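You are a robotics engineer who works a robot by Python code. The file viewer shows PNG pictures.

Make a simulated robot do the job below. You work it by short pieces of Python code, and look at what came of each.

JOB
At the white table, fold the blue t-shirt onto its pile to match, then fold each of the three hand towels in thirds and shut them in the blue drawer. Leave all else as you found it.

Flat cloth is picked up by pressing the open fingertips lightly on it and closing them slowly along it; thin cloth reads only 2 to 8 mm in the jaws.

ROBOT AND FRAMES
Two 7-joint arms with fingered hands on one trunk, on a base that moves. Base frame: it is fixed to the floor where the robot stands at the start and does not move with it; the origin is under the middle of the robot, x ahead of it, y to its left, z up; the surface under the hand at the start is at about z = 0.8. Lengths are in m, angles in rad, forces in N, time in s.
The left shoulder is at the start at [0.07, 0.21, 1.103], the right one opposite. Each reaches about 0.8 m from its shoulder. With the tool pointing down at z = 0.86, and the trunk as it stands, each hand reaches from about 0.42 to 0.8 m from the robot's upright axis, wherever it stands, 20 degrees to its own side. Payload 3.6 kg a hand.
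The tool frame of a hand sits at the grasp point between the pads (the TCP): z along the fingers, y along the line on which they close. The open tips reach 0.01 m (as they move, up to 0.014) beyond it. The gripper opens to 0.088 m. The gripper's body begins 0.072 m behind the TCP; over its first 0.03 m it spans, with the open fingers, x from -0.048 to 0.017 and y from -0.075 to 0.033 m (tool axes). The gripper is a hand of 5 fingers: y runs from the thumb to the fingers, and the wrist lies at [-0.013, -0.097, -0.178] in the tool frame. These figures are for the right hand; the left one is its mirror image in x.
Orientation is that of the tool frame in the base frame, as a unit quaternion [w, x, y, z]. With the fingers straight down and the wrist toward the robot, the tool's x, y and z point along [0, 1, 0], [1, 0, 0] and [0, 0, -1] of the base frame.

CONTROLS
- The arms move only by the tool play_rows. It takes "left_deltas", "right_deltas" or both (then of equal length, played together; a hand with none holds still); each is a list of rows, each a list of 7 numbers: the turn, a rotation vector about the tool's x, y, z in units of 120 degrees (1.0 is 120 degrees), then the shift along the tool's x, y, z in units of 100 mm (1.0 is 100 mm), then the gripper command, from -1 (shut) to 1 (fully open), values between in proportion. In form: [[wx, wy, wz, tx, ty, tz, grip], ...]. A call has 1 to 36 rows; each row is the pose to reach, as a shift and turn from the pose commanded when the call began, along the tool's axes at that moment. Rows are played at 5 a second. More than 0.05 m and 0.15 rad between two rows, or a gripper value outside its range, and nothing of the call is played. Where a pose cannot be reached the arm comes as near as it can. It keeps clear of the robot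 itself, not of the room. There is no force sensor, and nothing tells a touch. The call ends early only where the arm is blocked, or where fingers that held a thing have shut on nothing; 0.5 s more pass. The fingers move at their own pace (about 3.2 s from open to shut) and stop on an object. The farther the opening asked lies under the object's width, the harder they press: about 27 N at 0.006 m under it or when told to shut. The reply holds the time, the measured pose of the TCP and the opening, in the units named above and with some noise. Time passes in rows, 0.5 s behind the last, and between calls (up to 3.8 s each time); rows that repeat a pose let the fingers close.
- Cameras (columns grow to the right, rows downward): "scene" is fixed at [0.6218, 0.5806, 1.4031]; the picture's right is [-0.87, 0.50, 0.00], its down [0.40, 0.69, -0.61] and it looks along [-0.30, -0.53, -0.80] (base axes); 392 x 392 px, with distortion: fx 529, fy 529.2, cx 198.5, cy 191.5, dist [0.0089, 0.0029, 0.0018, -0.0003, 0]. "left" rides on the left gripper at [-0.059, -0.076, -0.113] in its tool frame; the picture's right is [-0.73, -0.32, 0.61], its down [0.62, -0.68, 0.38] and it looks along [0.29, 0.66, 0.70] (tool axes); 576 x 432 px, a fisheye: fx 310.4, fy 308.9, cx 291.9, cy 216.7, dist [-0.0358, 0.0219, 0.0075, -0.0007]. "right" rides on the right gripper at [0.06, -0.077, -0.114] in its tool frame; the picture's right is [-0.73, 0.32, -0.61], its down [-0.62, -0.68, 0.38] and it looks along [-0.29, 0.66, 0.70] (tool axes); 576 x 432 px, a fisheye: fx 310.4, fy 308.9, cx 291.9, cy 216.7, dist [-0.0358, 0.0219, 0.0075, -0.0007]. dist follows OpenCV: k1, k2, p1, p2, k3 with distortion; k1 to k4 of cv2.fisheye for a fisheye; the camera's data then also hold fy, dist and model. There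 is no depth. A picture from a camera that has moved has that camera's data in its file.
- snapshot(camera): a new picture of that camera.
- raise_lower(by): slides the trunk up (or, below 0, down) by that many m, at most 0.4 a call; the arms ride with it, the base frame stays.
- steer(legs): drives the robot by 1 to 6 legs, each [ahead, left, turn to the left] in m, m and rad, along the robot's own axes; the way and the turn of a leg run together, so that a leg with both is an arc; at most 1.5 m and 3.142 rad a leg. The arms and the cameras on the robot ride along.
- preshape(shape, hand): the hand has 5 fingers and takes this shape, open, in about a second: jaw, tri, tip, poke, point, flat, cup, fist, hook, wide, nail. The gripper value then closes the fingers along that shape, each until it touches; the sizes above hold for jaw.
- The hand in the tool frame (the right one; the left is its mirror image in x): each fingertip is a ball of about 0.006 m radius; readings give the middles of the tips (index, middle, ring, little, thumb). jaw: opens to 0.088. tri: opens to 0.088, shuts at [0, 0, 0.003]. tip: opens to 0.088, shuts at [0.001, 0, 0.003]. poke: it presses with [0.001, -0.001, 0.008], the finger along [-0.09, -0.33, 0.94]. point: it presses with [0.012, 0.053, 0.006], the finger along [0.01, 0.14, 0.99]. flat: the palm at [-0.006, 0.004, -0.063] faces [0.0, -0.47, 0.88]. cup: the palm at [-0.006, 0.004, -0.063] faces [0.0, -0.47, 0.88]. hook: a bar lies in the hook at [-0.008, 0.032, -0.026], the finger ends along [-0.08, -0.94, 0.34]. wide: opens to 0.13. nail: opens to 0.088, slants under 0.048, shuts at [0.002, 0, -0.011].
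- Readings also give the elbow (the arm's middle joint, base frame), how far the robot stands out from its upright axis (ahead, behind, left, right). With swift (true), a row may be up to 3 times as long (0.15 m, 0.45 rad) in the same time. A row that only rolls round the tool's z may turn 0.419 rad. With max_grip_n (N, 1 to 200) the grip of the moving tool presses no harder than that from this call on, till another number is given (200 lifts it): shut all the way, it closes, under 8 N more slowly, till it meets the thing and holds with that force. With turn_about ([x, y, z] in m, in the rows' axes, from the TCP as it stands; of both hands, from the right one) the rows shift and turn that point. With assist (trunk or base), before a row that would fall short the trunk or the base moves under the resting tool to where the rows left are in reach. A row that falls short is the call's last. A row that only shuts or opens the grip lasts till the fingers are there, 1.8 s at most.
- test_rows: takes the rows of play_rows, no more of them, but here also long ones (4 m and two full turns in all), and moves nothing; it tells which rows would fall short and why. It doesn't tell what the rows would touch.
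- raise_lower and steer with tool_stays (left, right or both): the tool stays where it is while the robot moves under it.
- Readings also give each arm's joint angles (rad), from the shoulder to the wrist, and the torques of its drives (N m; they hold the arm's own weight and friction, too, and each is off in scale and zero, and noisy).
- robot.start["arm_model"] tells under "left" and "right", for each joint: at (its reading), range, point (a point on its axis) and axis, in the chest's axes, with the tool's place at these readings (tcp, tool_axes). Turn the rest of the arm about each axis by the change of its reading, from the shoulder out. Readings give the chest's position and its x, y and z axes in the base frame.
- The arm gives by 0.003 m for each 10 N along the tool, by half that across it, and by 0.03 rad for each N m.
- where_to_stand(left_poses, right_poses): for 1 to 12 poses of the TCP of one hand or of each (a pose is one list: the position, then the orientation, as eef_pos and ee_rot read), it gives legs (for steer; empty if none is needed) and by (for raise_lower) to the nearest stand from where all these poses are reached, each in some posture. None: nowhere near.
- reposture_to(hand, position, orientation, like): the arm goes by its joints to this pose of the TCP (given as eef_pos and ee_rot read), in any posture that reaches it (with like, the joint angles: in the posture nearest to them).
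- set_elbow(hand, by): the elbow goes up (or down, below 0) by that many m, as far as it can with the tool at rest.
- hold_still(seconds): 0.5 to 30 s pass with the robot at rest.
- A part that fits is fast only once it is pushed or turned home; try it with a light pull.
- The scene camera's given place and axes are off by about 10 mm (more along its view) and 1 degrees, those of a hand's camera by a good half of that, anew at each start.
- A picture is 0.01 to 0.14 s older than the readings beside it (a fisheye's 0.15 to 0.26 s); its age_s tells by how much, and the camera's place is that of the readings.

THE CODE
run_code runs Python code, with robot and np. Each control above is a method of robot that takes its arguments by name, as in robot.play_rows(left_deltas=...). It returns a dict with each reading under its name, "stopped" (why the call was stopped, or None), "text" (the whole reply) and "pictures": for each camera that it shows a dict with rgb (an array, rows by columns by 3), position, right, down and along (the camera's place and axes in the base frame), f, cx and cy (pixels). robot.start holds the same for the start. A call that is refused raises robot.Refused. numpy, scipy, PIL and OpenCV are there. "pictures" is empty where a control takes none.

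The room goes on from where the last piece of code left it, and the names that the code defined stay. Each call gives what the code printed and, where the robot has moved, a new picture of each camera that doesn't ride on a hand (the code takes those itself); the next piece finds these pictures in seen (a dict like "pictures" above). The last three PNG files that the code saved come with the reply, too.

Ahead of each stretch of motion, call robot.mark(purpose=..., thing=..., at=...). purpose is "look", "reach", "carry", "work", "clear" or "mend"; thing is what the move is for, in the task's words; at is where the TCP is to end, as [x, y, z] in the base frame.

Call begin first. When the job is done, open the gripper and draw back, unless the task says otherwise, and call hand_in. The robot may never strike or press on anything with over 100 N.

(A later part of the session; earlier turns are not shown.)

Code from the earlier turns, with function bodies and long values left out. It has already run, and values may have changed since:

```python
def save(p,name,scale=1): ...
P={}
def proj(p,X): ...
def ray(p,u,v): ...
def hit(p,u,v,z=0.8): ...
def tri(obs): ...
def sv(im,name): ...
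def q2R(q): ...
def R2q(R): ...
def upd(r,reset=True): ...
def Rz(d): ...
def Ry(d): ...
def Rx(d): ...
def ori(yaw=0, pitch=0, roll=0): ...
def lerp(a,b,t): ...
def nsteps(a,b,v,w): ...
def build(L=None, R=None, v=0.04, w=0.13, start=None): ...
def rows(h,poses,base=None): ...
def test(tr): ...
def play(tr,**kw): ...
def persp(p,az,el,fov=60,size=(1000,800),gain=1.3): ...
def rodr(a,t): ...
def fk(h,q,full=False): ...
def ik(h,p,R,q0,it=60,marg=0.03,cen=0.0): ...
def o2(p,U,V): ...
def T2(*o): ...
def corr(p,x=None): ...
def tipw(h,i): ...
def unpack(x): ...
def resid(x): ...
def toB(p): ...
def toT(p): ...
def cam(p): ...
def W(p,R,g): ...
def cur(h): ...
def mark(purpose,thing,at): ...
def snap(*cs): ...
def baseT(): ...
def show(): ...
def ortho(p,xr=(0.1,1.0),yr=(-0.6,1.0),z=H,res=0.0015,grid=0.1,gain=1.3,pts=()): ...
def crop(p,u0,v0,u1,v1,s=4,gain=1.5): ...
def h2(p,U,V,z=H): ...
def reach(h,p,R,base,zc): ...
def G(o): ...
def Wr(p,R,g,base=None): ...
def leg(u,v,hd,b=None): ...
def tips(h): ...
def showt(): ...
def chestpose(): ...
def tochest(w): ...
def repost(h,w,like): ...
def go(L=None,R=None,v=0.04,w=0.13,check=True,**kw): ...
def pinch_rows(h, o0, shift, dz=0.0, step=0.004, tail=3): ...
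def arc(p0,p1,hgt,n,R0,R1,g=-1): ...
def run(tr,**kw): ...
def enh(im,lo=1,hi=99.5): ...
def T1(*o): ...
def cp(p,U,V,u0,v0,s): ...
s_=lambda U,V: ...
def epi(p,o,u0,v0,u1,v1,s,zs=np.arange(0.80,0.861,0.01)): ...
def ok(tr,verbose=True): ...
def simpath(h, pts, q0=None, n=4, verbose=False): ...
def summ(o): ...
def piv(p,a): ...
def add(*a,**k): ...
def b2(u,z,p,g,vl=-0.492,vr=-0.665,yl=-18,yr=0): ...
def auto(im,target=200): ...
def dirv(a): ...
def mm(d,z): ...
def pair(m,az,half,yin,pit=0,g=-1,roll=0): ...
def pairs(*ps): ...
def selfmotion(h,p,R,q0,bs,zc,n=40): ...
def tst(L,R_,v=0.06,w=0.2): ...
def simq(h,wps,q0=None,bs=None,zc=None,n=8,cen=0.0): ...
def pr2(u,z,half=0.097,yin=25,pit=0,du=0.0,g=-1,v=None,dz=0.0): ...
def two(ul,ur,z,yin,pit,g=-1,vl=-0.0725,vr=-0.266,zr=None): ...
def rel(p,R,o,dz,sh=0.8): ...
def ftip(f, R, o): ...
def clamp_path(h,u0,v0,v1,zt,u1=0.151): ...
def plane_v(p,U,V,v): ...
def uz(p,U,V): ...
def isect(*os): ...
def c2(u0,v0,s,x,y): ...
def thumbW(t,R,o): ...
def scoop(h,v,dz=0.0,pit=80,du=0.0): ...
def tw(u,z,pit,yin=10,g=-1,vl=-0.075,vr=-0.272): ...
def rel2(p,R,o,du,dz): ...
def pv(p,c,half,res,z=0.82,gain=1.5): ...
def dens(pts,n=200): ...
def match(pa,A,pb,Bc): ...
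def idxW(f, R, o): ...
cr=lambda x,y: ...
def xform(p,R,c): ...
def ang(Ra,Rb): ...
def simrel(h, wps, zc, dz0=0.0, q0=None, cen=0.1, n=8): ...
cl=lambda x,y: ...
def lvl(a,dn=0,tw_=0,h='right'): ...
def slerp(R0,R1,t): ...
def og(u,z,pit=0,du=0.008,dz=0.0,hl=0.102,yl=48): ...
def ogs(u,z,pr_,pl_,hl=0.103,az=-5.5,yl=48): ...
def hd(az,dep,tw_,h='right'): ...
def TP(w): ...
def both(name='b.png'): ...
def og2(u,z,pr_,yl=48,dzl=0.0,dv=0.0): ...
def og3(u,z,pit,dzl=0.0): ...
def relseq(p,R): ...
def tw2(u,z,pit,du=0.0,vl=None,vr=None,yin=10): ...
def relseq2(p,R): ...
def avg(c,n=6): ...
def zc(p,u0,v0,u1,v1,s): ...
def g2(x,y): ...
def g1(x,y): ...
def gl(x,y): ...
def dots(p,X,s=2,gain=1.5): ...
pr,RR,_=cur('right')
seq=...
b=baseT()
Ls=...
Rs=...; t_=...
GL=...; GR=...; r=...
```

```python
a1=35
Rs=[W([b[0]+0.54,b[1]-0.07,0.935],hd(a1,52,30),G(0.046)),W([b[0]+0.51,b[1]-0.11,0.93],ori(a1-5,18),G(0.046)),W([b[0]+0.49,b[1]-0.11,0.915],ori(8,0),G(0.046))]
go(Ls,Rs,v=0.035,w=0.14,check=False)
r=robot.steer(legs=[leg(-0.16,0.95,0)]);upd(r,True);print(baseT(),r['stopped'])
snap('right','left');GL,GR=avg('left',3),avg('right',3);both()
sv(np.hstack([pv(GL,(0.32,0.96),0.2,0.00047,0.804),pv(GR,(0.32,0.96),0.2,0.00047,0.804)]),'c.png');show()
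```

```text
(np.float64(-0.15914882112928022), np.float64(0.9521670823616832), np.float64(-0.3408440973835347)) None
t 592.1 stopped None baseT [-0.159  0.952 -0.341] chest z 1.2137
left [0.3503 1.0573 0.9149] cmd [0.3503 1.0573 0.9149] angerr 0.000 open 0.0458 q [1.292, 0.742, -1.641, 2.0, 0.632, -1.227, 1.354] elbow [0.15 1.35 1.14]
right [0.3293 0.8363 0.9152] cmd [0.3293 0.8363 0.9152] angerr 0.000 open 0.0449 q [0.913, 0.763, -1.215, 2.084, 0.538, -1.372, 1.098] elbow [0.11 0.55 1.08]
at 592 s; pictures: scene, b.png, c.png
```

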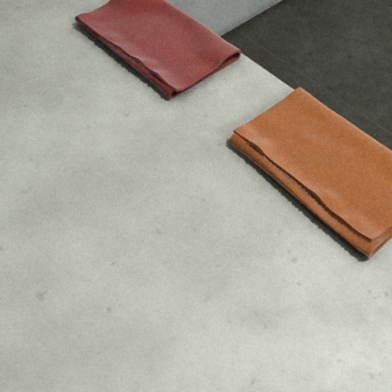

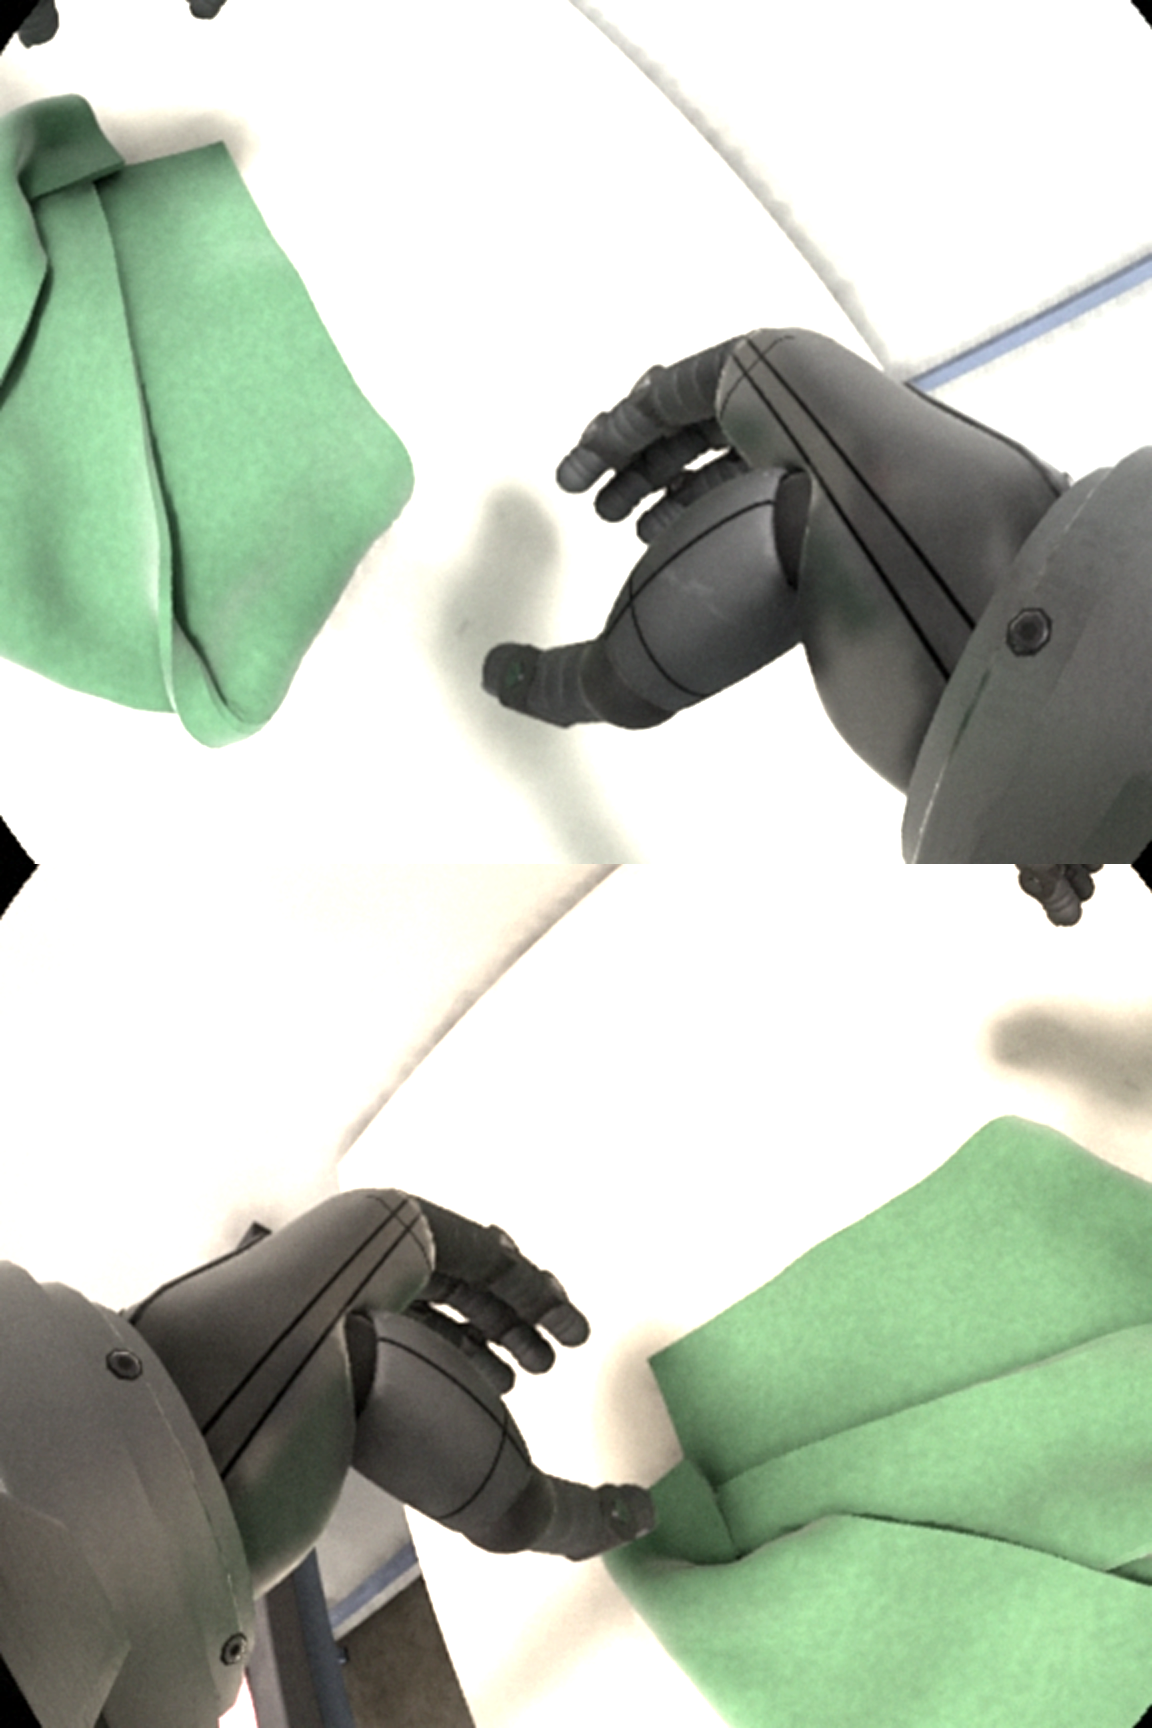

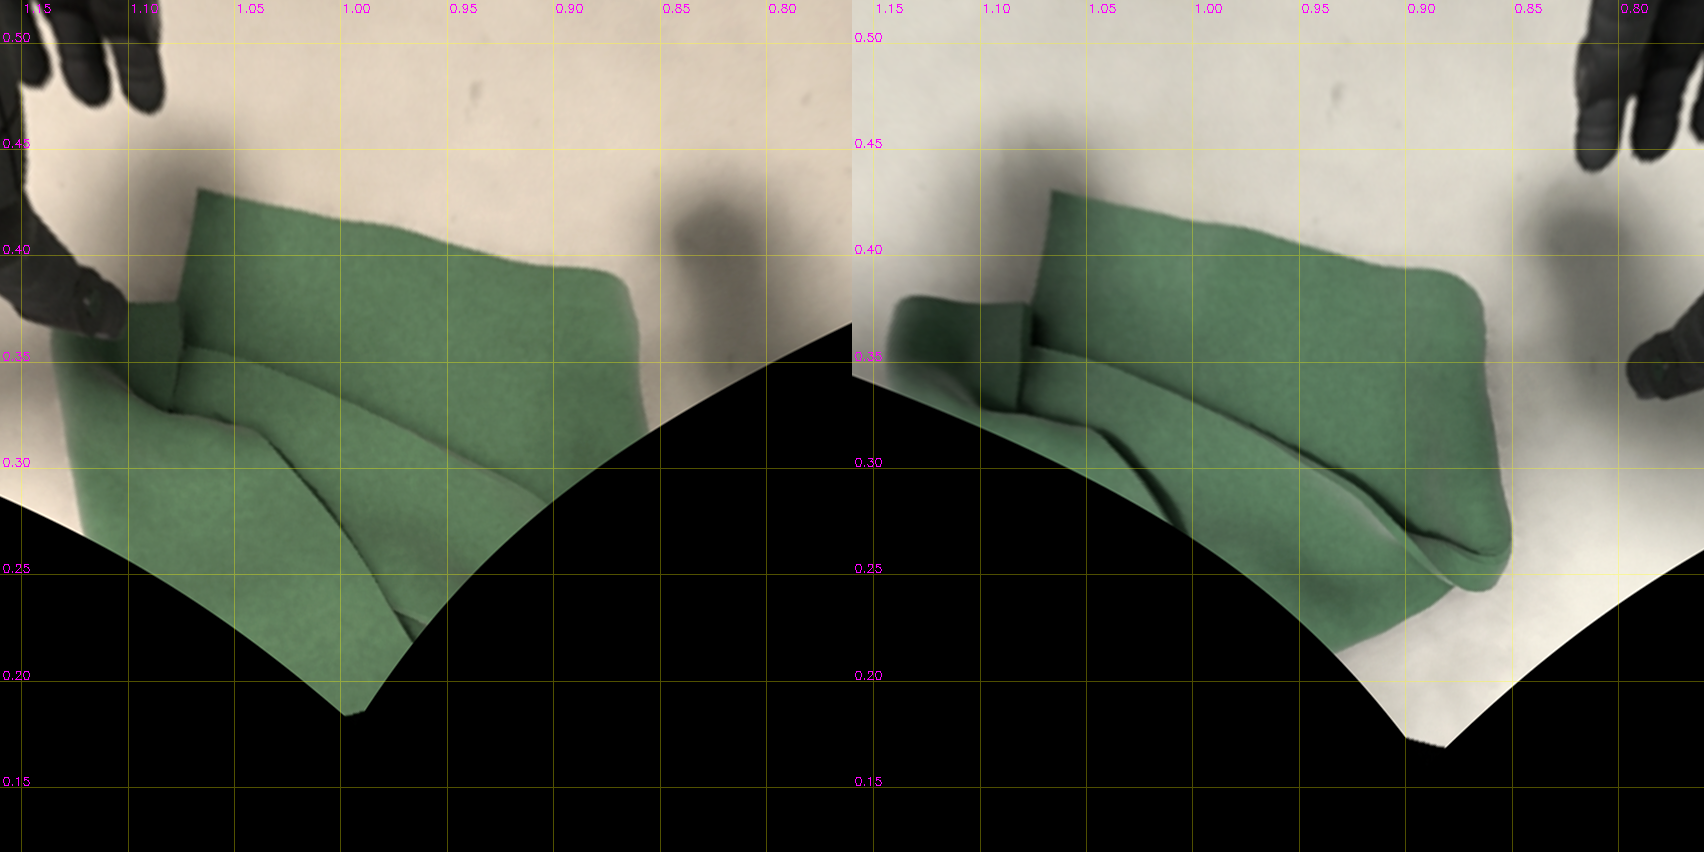

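```python
RLg=ori(-18,0);RRg=ori(58,0)
il=np.array([0.412,1.028,0]);pL=il-RLg[:,1]*0.026+RLg[:,0]*0.005;pL[2]=0.8065
tr_=np.array([0.35,0.848,0]);pR=tr_+RRg[:,1]*0.024;pR[2]=0.8095
print(pL,pL-RLg[:,1]*0.026,pR)
mark('reach','green hand towel: far corners',(pL+pR)/2)
Ls=[W(pL+[0,0,0.06],RLg,G(0.04)),W(pL+[0,0,0.016],RLg,G(0.04))]
Rs=[W(pR+[0,-0.005,0.06],ori(45,0),G(0.036)),W(pR+[0,0,0.02],RRg,G(0.036))]
go(Ls,Rs,v=0.025,w=0.13)
snap('right','left');snap('right','left');both();print(tips('left').round(3),tips('right').round(3))
sv(np.hstack([pv(P['left'],(0.38,1.03),0.08,0.0002,0.804),pv(P['right'],(0.36,0.88),0.08,0.0002,0.806)]),'c.png')
```

```text
[0.38881762 1.04078972 0.8065    ] [0.36409015 1.04882417 0.8065    ] [0.36271806 0.86835315 0.8095    ]
[[0.412 1.029 0.82 ]
 [0.417 1.041 0.819]
 [0.423 1.054 0.822]
 [0.428 1.066 0.832]
 [0.363 1.049 0.821]] [[0.372 0.892 0.827]
 [0.384 0.884 0.826]
 [0.396 0.877 0.829]
 [0.407 0.871 0.839]
 [0.351 0.848 0.827]]
at 594 s; pictures: scene, b.png, c.png
```

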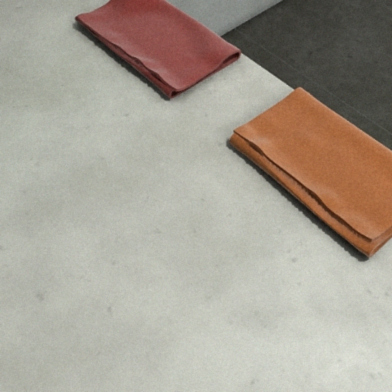

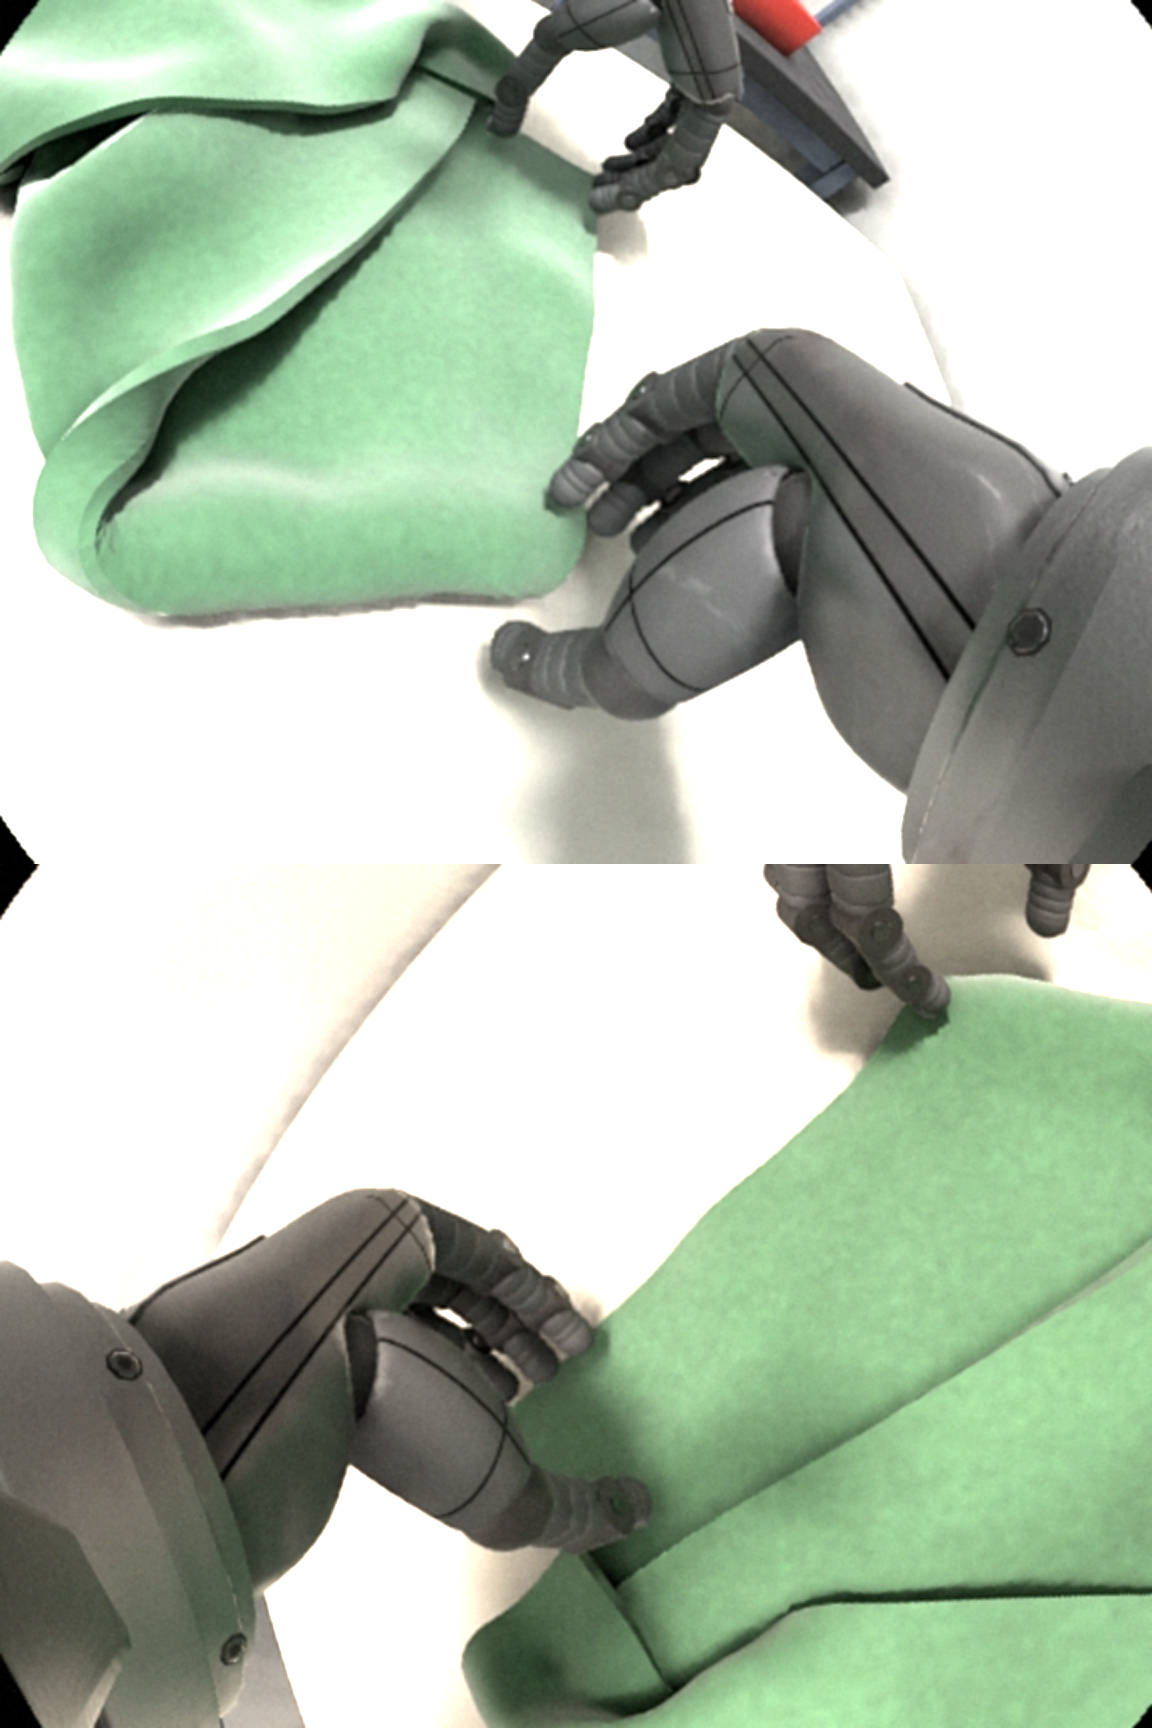

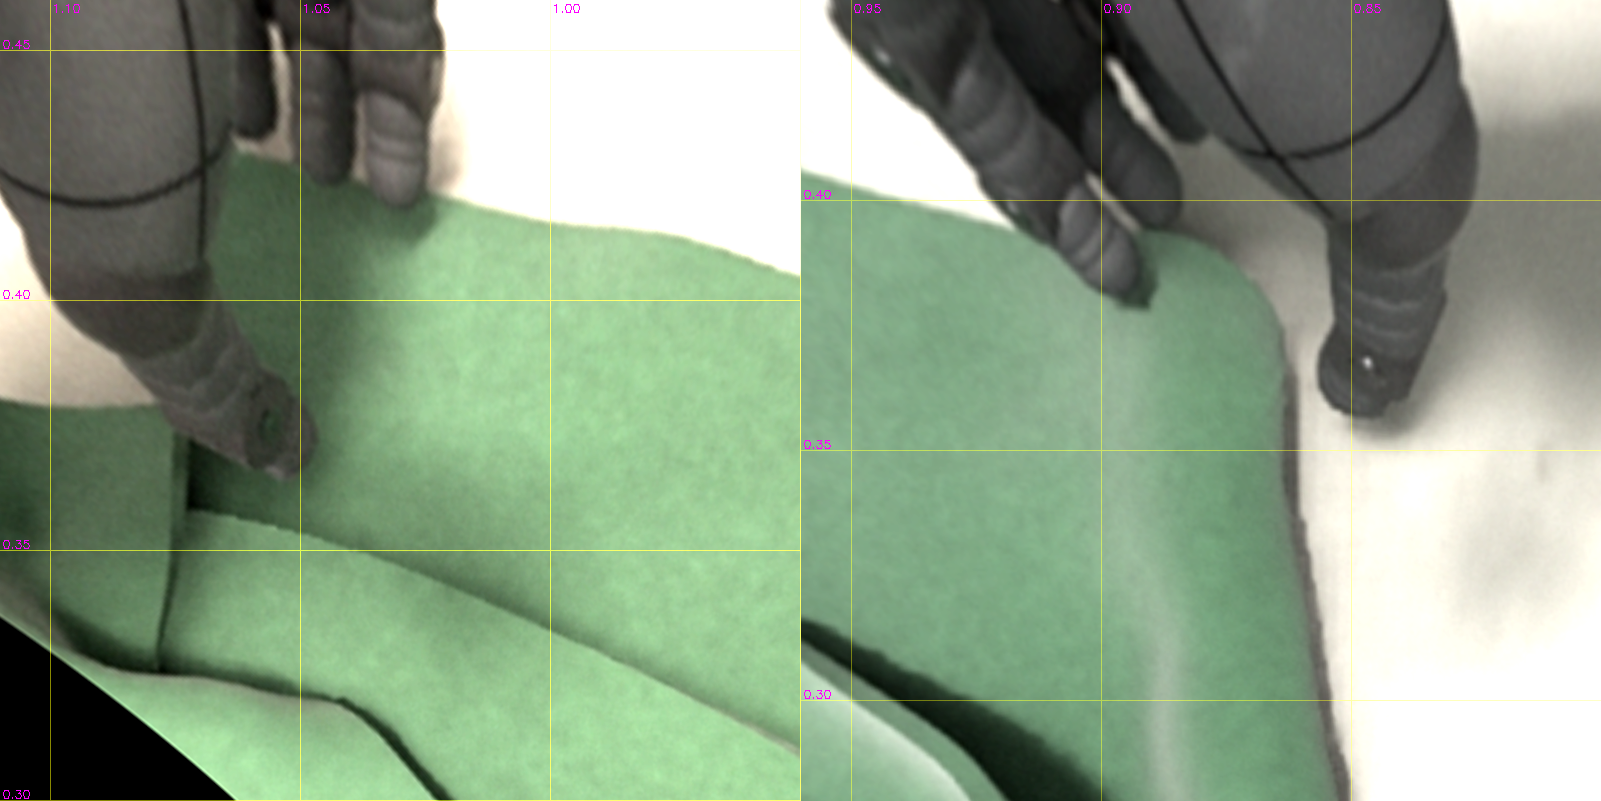

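```python
go([W(pL,RLg,G(0.04))],[W(pR,RRg,G(0.036))],v=0.006,check=False,max_grip_n=20)
a_=pinch_rows('left',0.04,0.0,step=0.004,tail=3);b_=pinch_rows('right',0.036,0.7,step=0.004,tail=4)
print(len(a_),len(b_))
play({'left':a_,'right':b_});showt();show()
pl,RL,_=cur('left');pr,RR,_=cur('right')
go([W(pl+[0,-0.004,0.02],RL,-1),W(pl+[-0.005,-0.006,0.06],RL,-1)],[W(pr+[0,0,0.02],RR,-1),W(pr+[0,0,0.06],ori(48,0),-1)],v=0.01,check=False)
snap('right','left');snap('right','left');both();show()
```

```text
10 10
left tips z [0.8093 0.8101 0.8107 0.8223 0.8126] local z [0.0027, 0.0018, 0.0011, -0.0105, -0.0007] tq [7.17, 1.39, 0.97, 0.4, 0.56, -0.76, -0.17]
right tips z [0.8089 0.8107 0.8111 0.8218 0.8124] local z [0.0029, 0.0011, 0.0008, -0.0099, -0.0006] tq [9.98, 0.85, 3.86, 0.68, 0.02, 0.07, -0.07]
t 597.8 stopped None baseT [-0.159  0.952 -0.341] chest z 1.2133
left [0.3899 1.0396 0.8119] cmd [0.3888 1.0408 0.8065] angerr 0.006 open 0.0096 q [1.148, 0.604, -1.709, 1.609, 0.569, -0.826, 1.122] elbow [0.15 1.31 1.1 ]
right [0.3689 0.8771 0.8118] cmd [0.3687 0.8779 0.8095] angerr 0.003 open 0.009 q [0.969, 0.621, -1.405, 1.508, 1.196, -0.71, -0.169] elbow [0.13 0.58 1.07]
t 600.2 stopped None baseT [-0.159  0.952 -0.341] chest z 1.2133
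left [0.3842 1.0347 0.8662] cmd [0.3838 1.0348 0.8665] angerr 0.004 open 0.009 q [1.253, 0.648, -1.695, 1.754, 0.663, -0.942, 1.115] elbow [0.16 1.32 1.13]
right [0.3691 0.8778 0.8692] cmd [0.3687 0.8779 0.8695] angerr 0.004 open 0.0049 q [1.014, 0.679, -1.344, 1.705, 1.002, -0.86, 0.208] elbow [0.13 0.57 1.08]
at 600 s; pictures: scene, b.png
```

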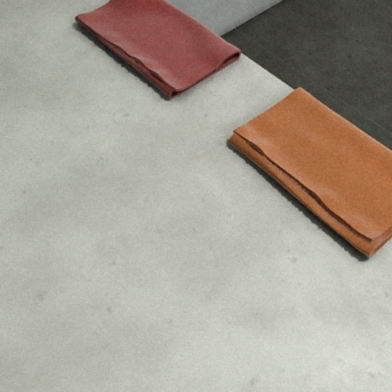

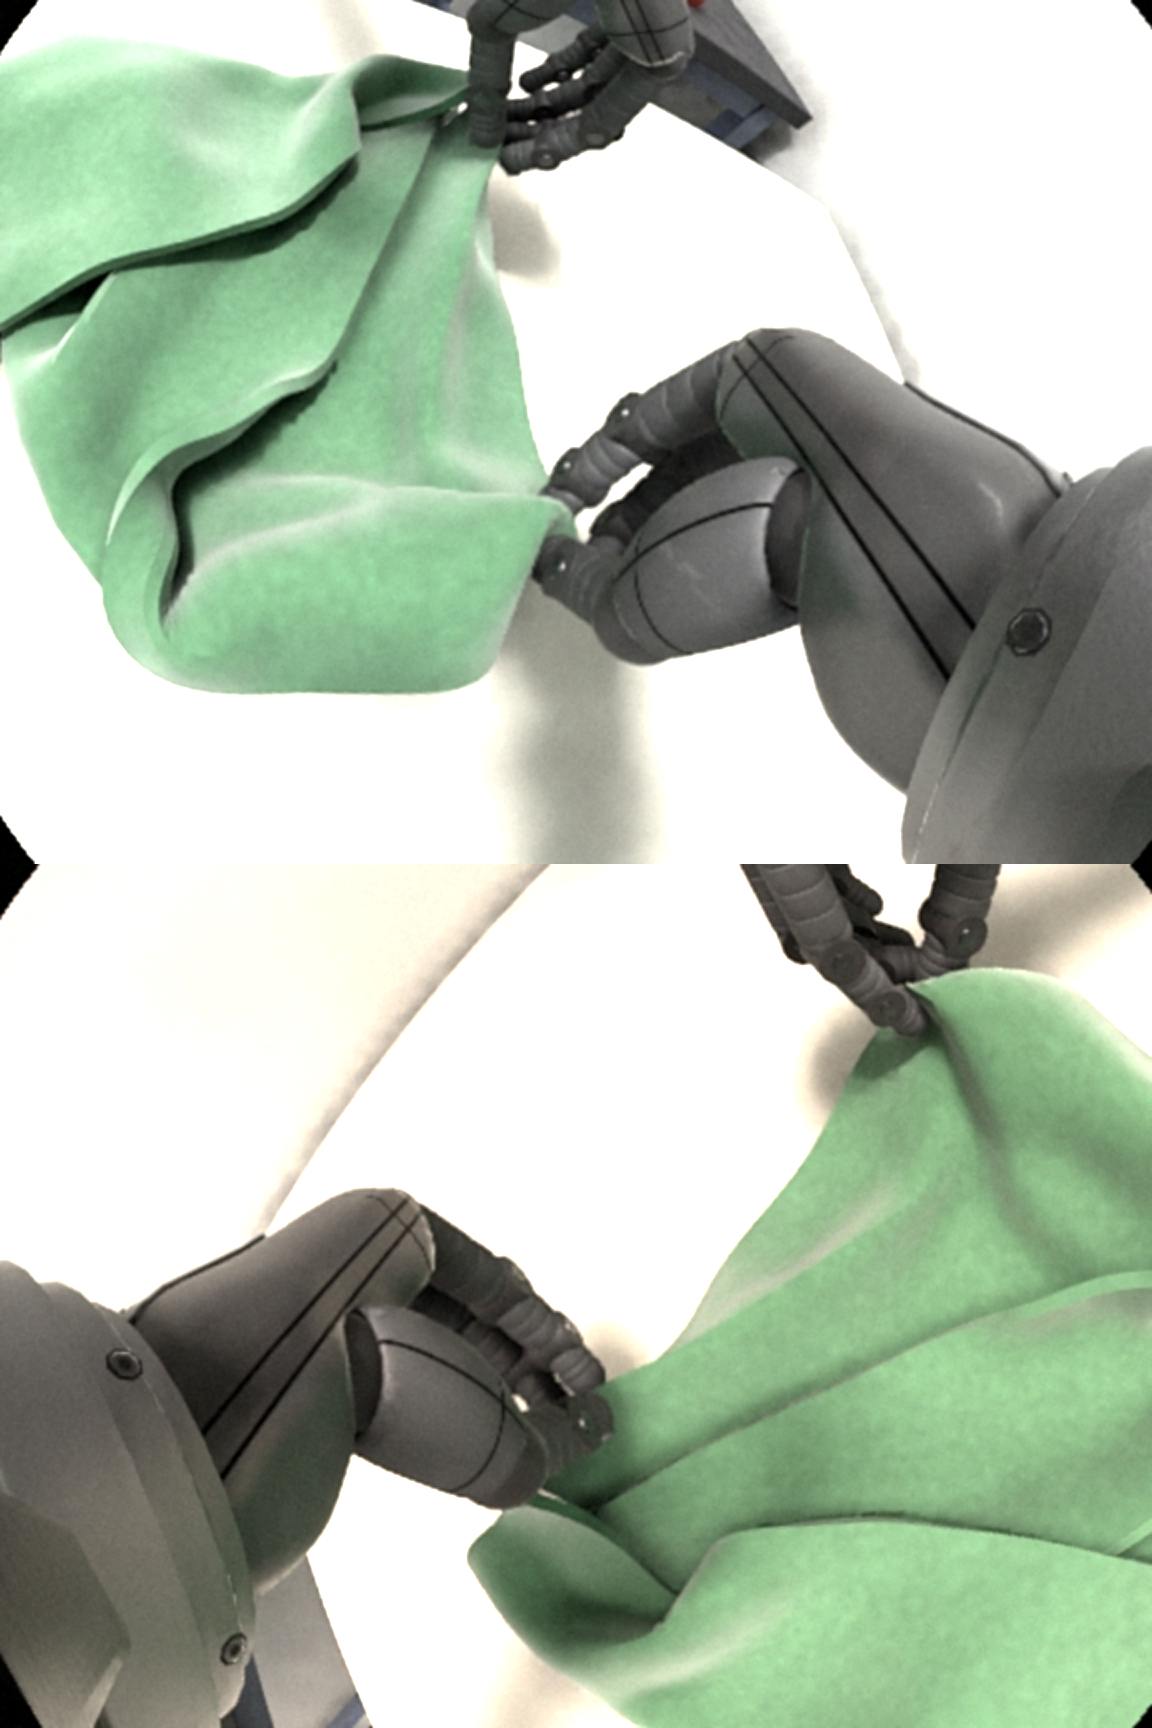

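```python
A1,A2=avg('right',4),avg('left',4)
sv(np.vstack([np.hstack([crop(A1,220,210,340,330,7,1.5),crop(A1,200,10,320,130,7,1.5)]),np.hstack([crop(A2,230,210,350,330,7,1.5),crop(A2,390,10,510,130,7,1.5)])]),'a.png');showt()
```

```text
left tips z [0.8626 0.8642 0.865  0.8766 0.8677] local z [0.0036, 0.0019, 0.0011, -0.0105, -0.0015] tq [13.13, 0.38, 6.25, 1.78, -0.26, 0.22, 0.0]
right tips z [0.8648 0.869  0.8679 0.8791 0.8698] local z [0.0043, 0.0002, 0.0013, -0.0099, -0.0006] tq [12.76, 0.92, 6.02, 1.53, 0.03, 0.4, 0.03]
at 600 s; pictures: a.png
```

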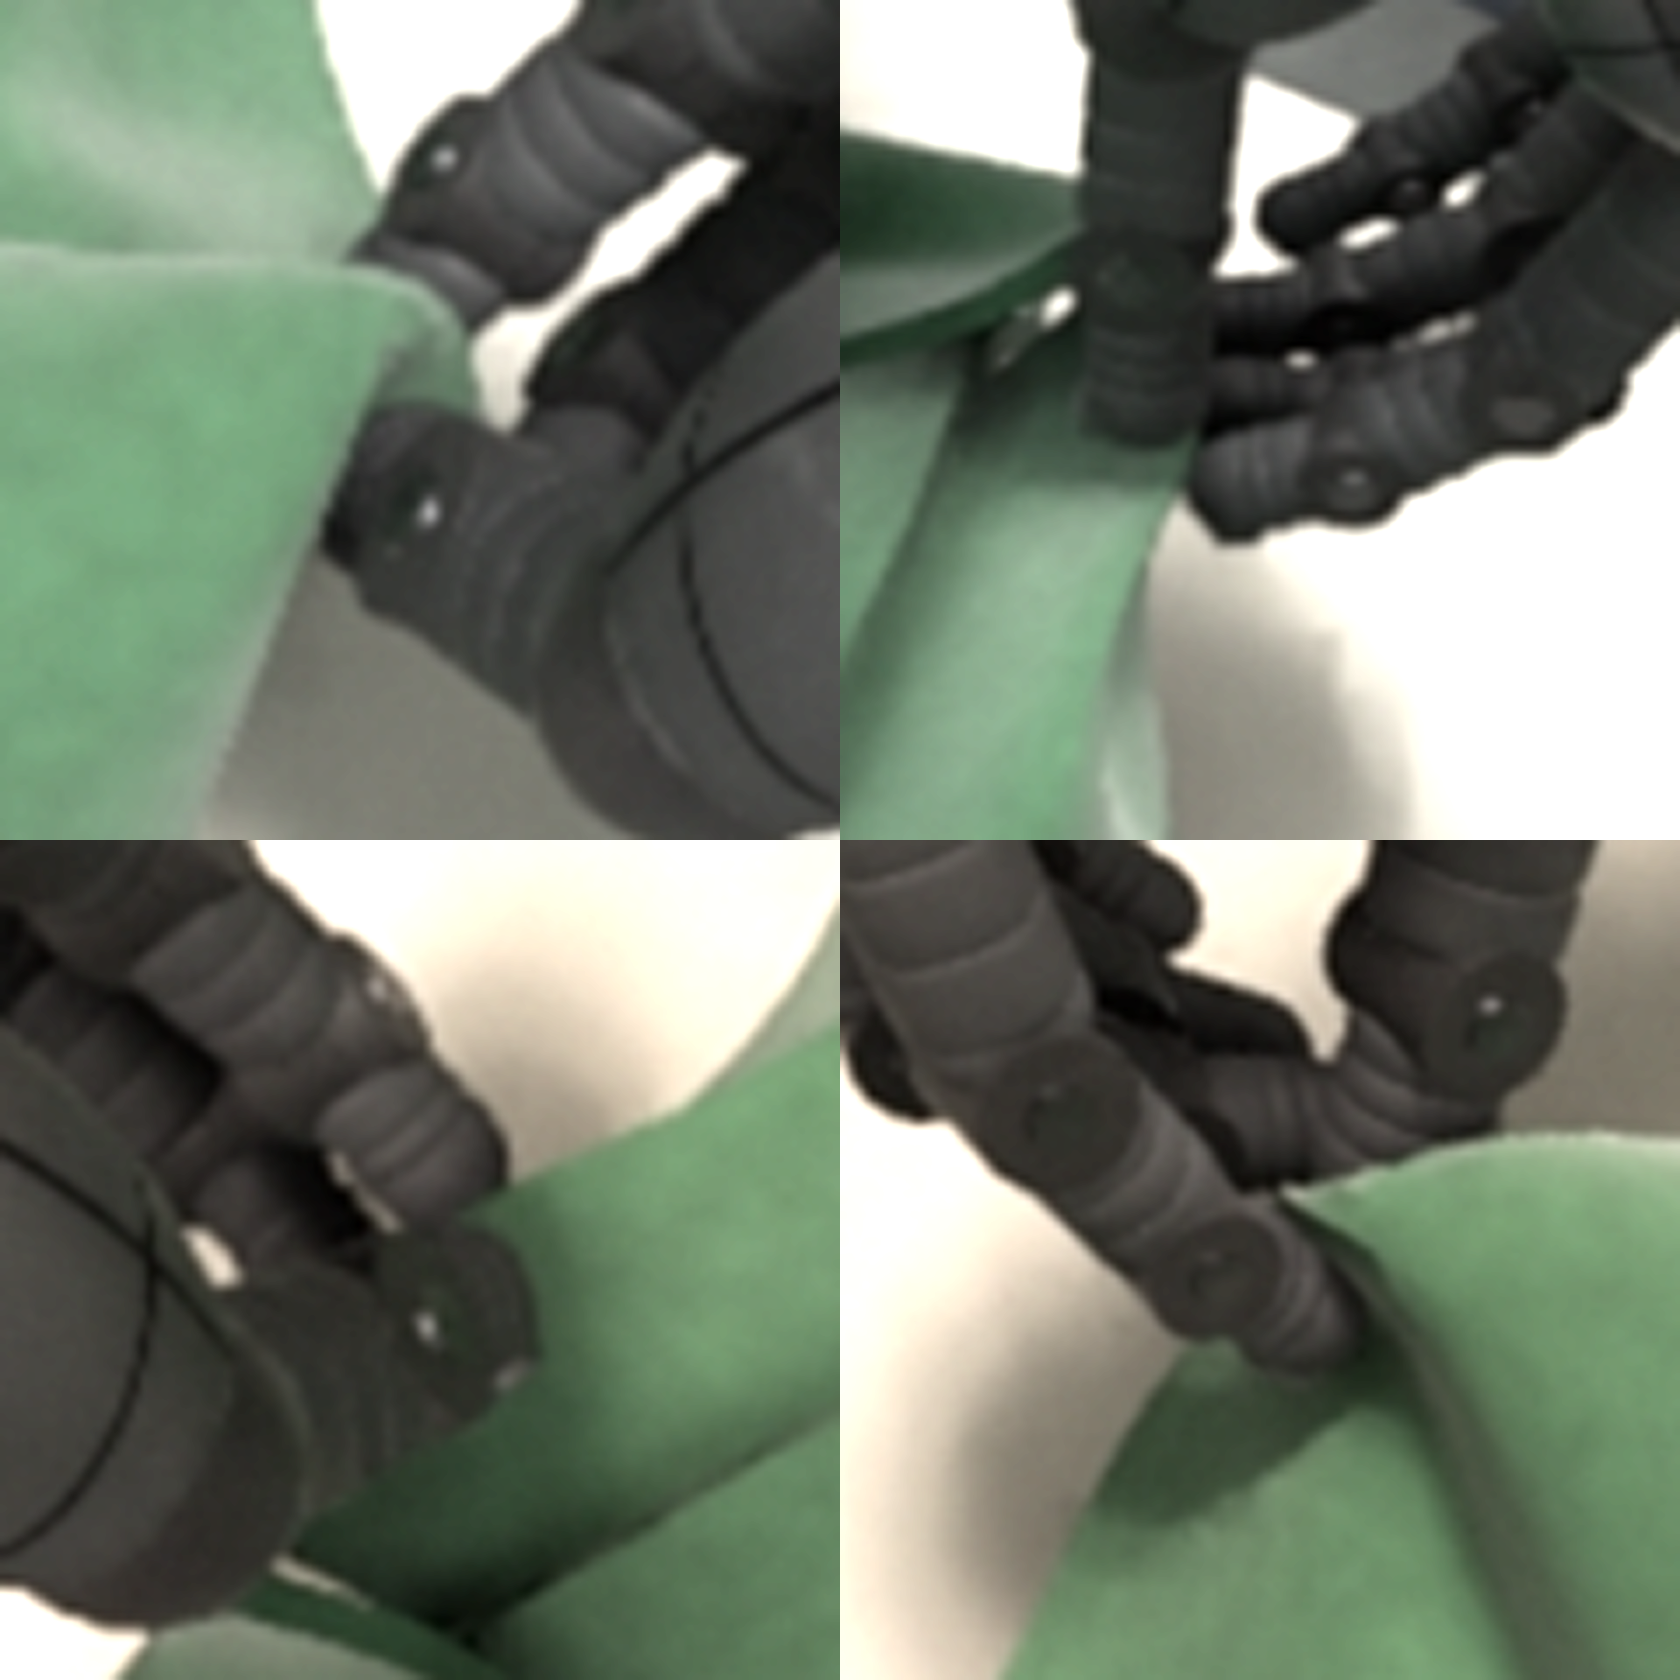

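```python
mark('carry','green hand towel',[0.40,0.955,1.28])
def gp(u,z,pit,vc_=None,hl=0.078,yl=-18,yr=30,du=0.0):
    return W([u+du/2,vc_+hl,z],ori(yl,pit),-1),W([u-du/2,vc_-hl,z],ori(yr,pit),-1)
for pit in(-10,10,30):
    ps=[gp(0.37,0.95,0,0.955,yr=42,du=0.01),gp(0.37,1.08,pit/2,0.955,yr=36),gp(0.39,1.2,pit,0.955),gp(0.40,1.28,pit,0.955)]
    L,R_=pairs(*ps);print(pit,simq('left',L,zc=1.214,cen=0.05)[-2:],simq('right',R_,zc=1.214,cen=0.05)[-2:],tst(L,R_,0.03,0.13))
```

```text
-10 [(array([ 2.12,  0.54, -1.8 ,  1.55,  1.74, -1.28,  0.7 ]), np.float64(0.0)), (array([ 2.28,  0.42, -1.87,  1.29,  1.95, -1.36,  0.53]), np.float64(0.0))] [(array([ 2.05,  0.52, -1.71,  1.5 ,  1.77, -1.28,  0.47]), np.float64(0.0)), (array([ 2.23,  0.4 , -1.8 ,  1.24,  1.99, -1.36,  0.3 ]), np.float64(0.0))] (16, 'every row is in reach')
10 [(array([ 2.01,  0.72, -1.65,  1.89,  1.3 , -1.15,  0.97]), np.float64(0.0)), (array([ 2.19,  0.64, -1.68,  1.68,  1.52, -1.18,  0.82]), np.float64(0.0))] [(array([ 1.86,  0.72, -1.48,  1.83,  1.37, -1.12,  0.68]), np.float64(0.0)), (array([ 2.08,  0.64, -1.55,  1.62,  1.6 , -1.15,  0.55]), np.float64(0.0))] (16, 'every row is in reach')
30 [(array([ 1.81,  0.85, -1.53,  2.14,  0.77, -1.1 ,  1.22]), np.float64(0.0)), (array([ 2.  ,  0.8 , -1.52,  1.98,  1.02, -1.09,  1.09]), np.float64(0.0))] [(array([ 1.55,  0.85, -1.24,  2.08,  0.9 , -0.98,  0.86]), np.float64(0.0)), (array([ 1.79,  0.79, -1.28,  1.92,  1.14, -1.01,  0.76]), np.float64(0.0))] (16, 'every row is in reach')
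at 600 s; pictures: scene
```

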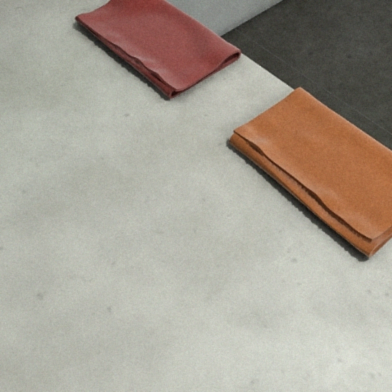

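```python
ps=[gp(0.365,0.95,0,0.955,yr=42,du=0.01),gp(0.36,1.08,2,0.955,yr=36),gp(0.38,1.2,4,0.955),gp(0.39,1.28,5,0.955)]
go(*pairs(*ps),v=0.025,w=0.13,check=False)
snap('right','left');snap('right','left');both();show()
```

```text
t 605.5 stopped None baseT [-0.159  0.952 -0.341] chest z 1.2139
left [0.3907 1.0328 1.2797] cmd [0.39  1.033 1.28 ] angerr 0.004 open 0.0081 q [2.246, 0.606, -1.726, 1.644, 1.637, -1.223, 0.778] elbow [0.12 1.31 1.38]
right [0.3897 0.8768 1.2801] cmd [0.39  0.877 1.28 ] angerr 0.002 open 0.0017 q [2.11, 0.625, -1.555, 1.607, 1.663, -1.234, 0.541] elbow [0.14 0.58 1.35]
at 606 s; pictures: scene, b.png
```

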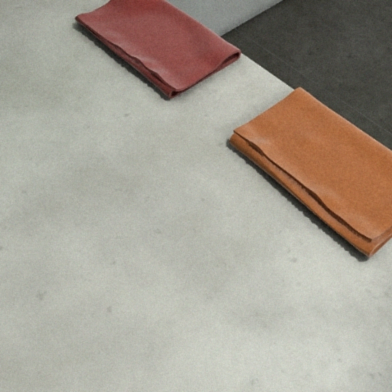

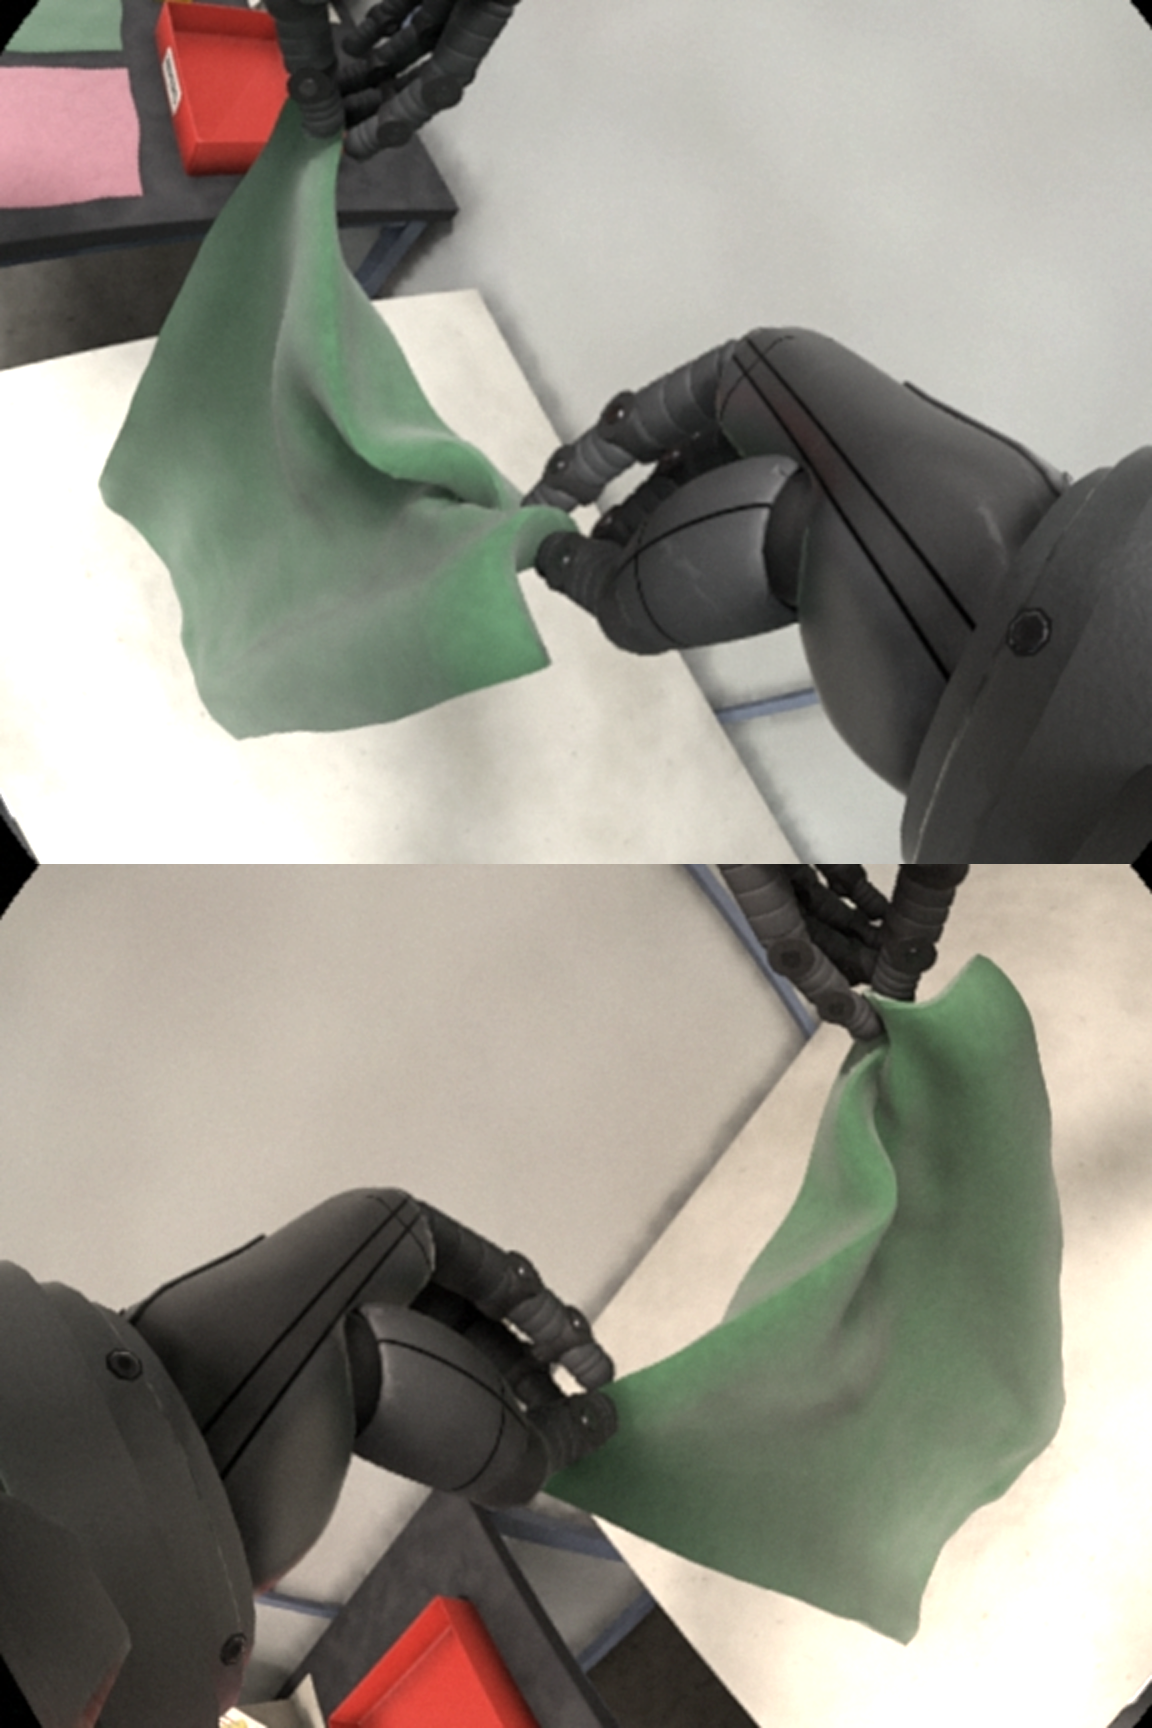

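```python
GH_L,GH_R=P['left'],P['right']
X1=T2((GH_R,102,484),(GH_L,906,778));X2=T2((GH_R,238,740),(GH_L,1062,545));X3=T2((GH_R,550,663),(GH_L,980,92))
mark('carry','green hand towel',[0.10,0.555,1.26])
r=robot.steer(legs=[leg(-0.45,0.552,0)]);upd(r,True);print(baseT(),r['stopped'],cur('left')[0],cur('right')[0])
snap('right','left');snap('right','left');both();show()
```

```text
[0.3445 1.0866 0.8627] [0.0015 0.0015]
[0.3715 0.8439 0.7968] [0.0038 0.0038]
[0.3734 0.8576 1.2781] [0.0007 0.0007]
(np.float64(-0.4537782103596836), np.float64(0.544809091152821), np.float64(0.28940947726036903)) None [0.0981615  0.63075588 1.2802    ] [0.0990418  0.47457536 1.2805    ]
t 609.5 stopped None baseT [-0.454  0.545  0.289] chest z 1.2139
left [0.0982 0.6308 1.2802] cmd [0.0982 0.6308 1.2802] angerr 0.000 open 0.0081 q [2.246, 0.606, -1.726, 1.644, 1.637, -1.223, 0.778] elbow [-0.17  0.91  1.38]
right [0.099  0.4746 1.2805] cmd [0.099  0.4746 1.2805] angerr 0.000 open 0.0017 q [2.11, 0.625, -1.555, 1.604, 1.663, -1.234, 0.539] elbow [-0.15  0.18  1.35]
at 610 s; pictures: scene, b.png
```

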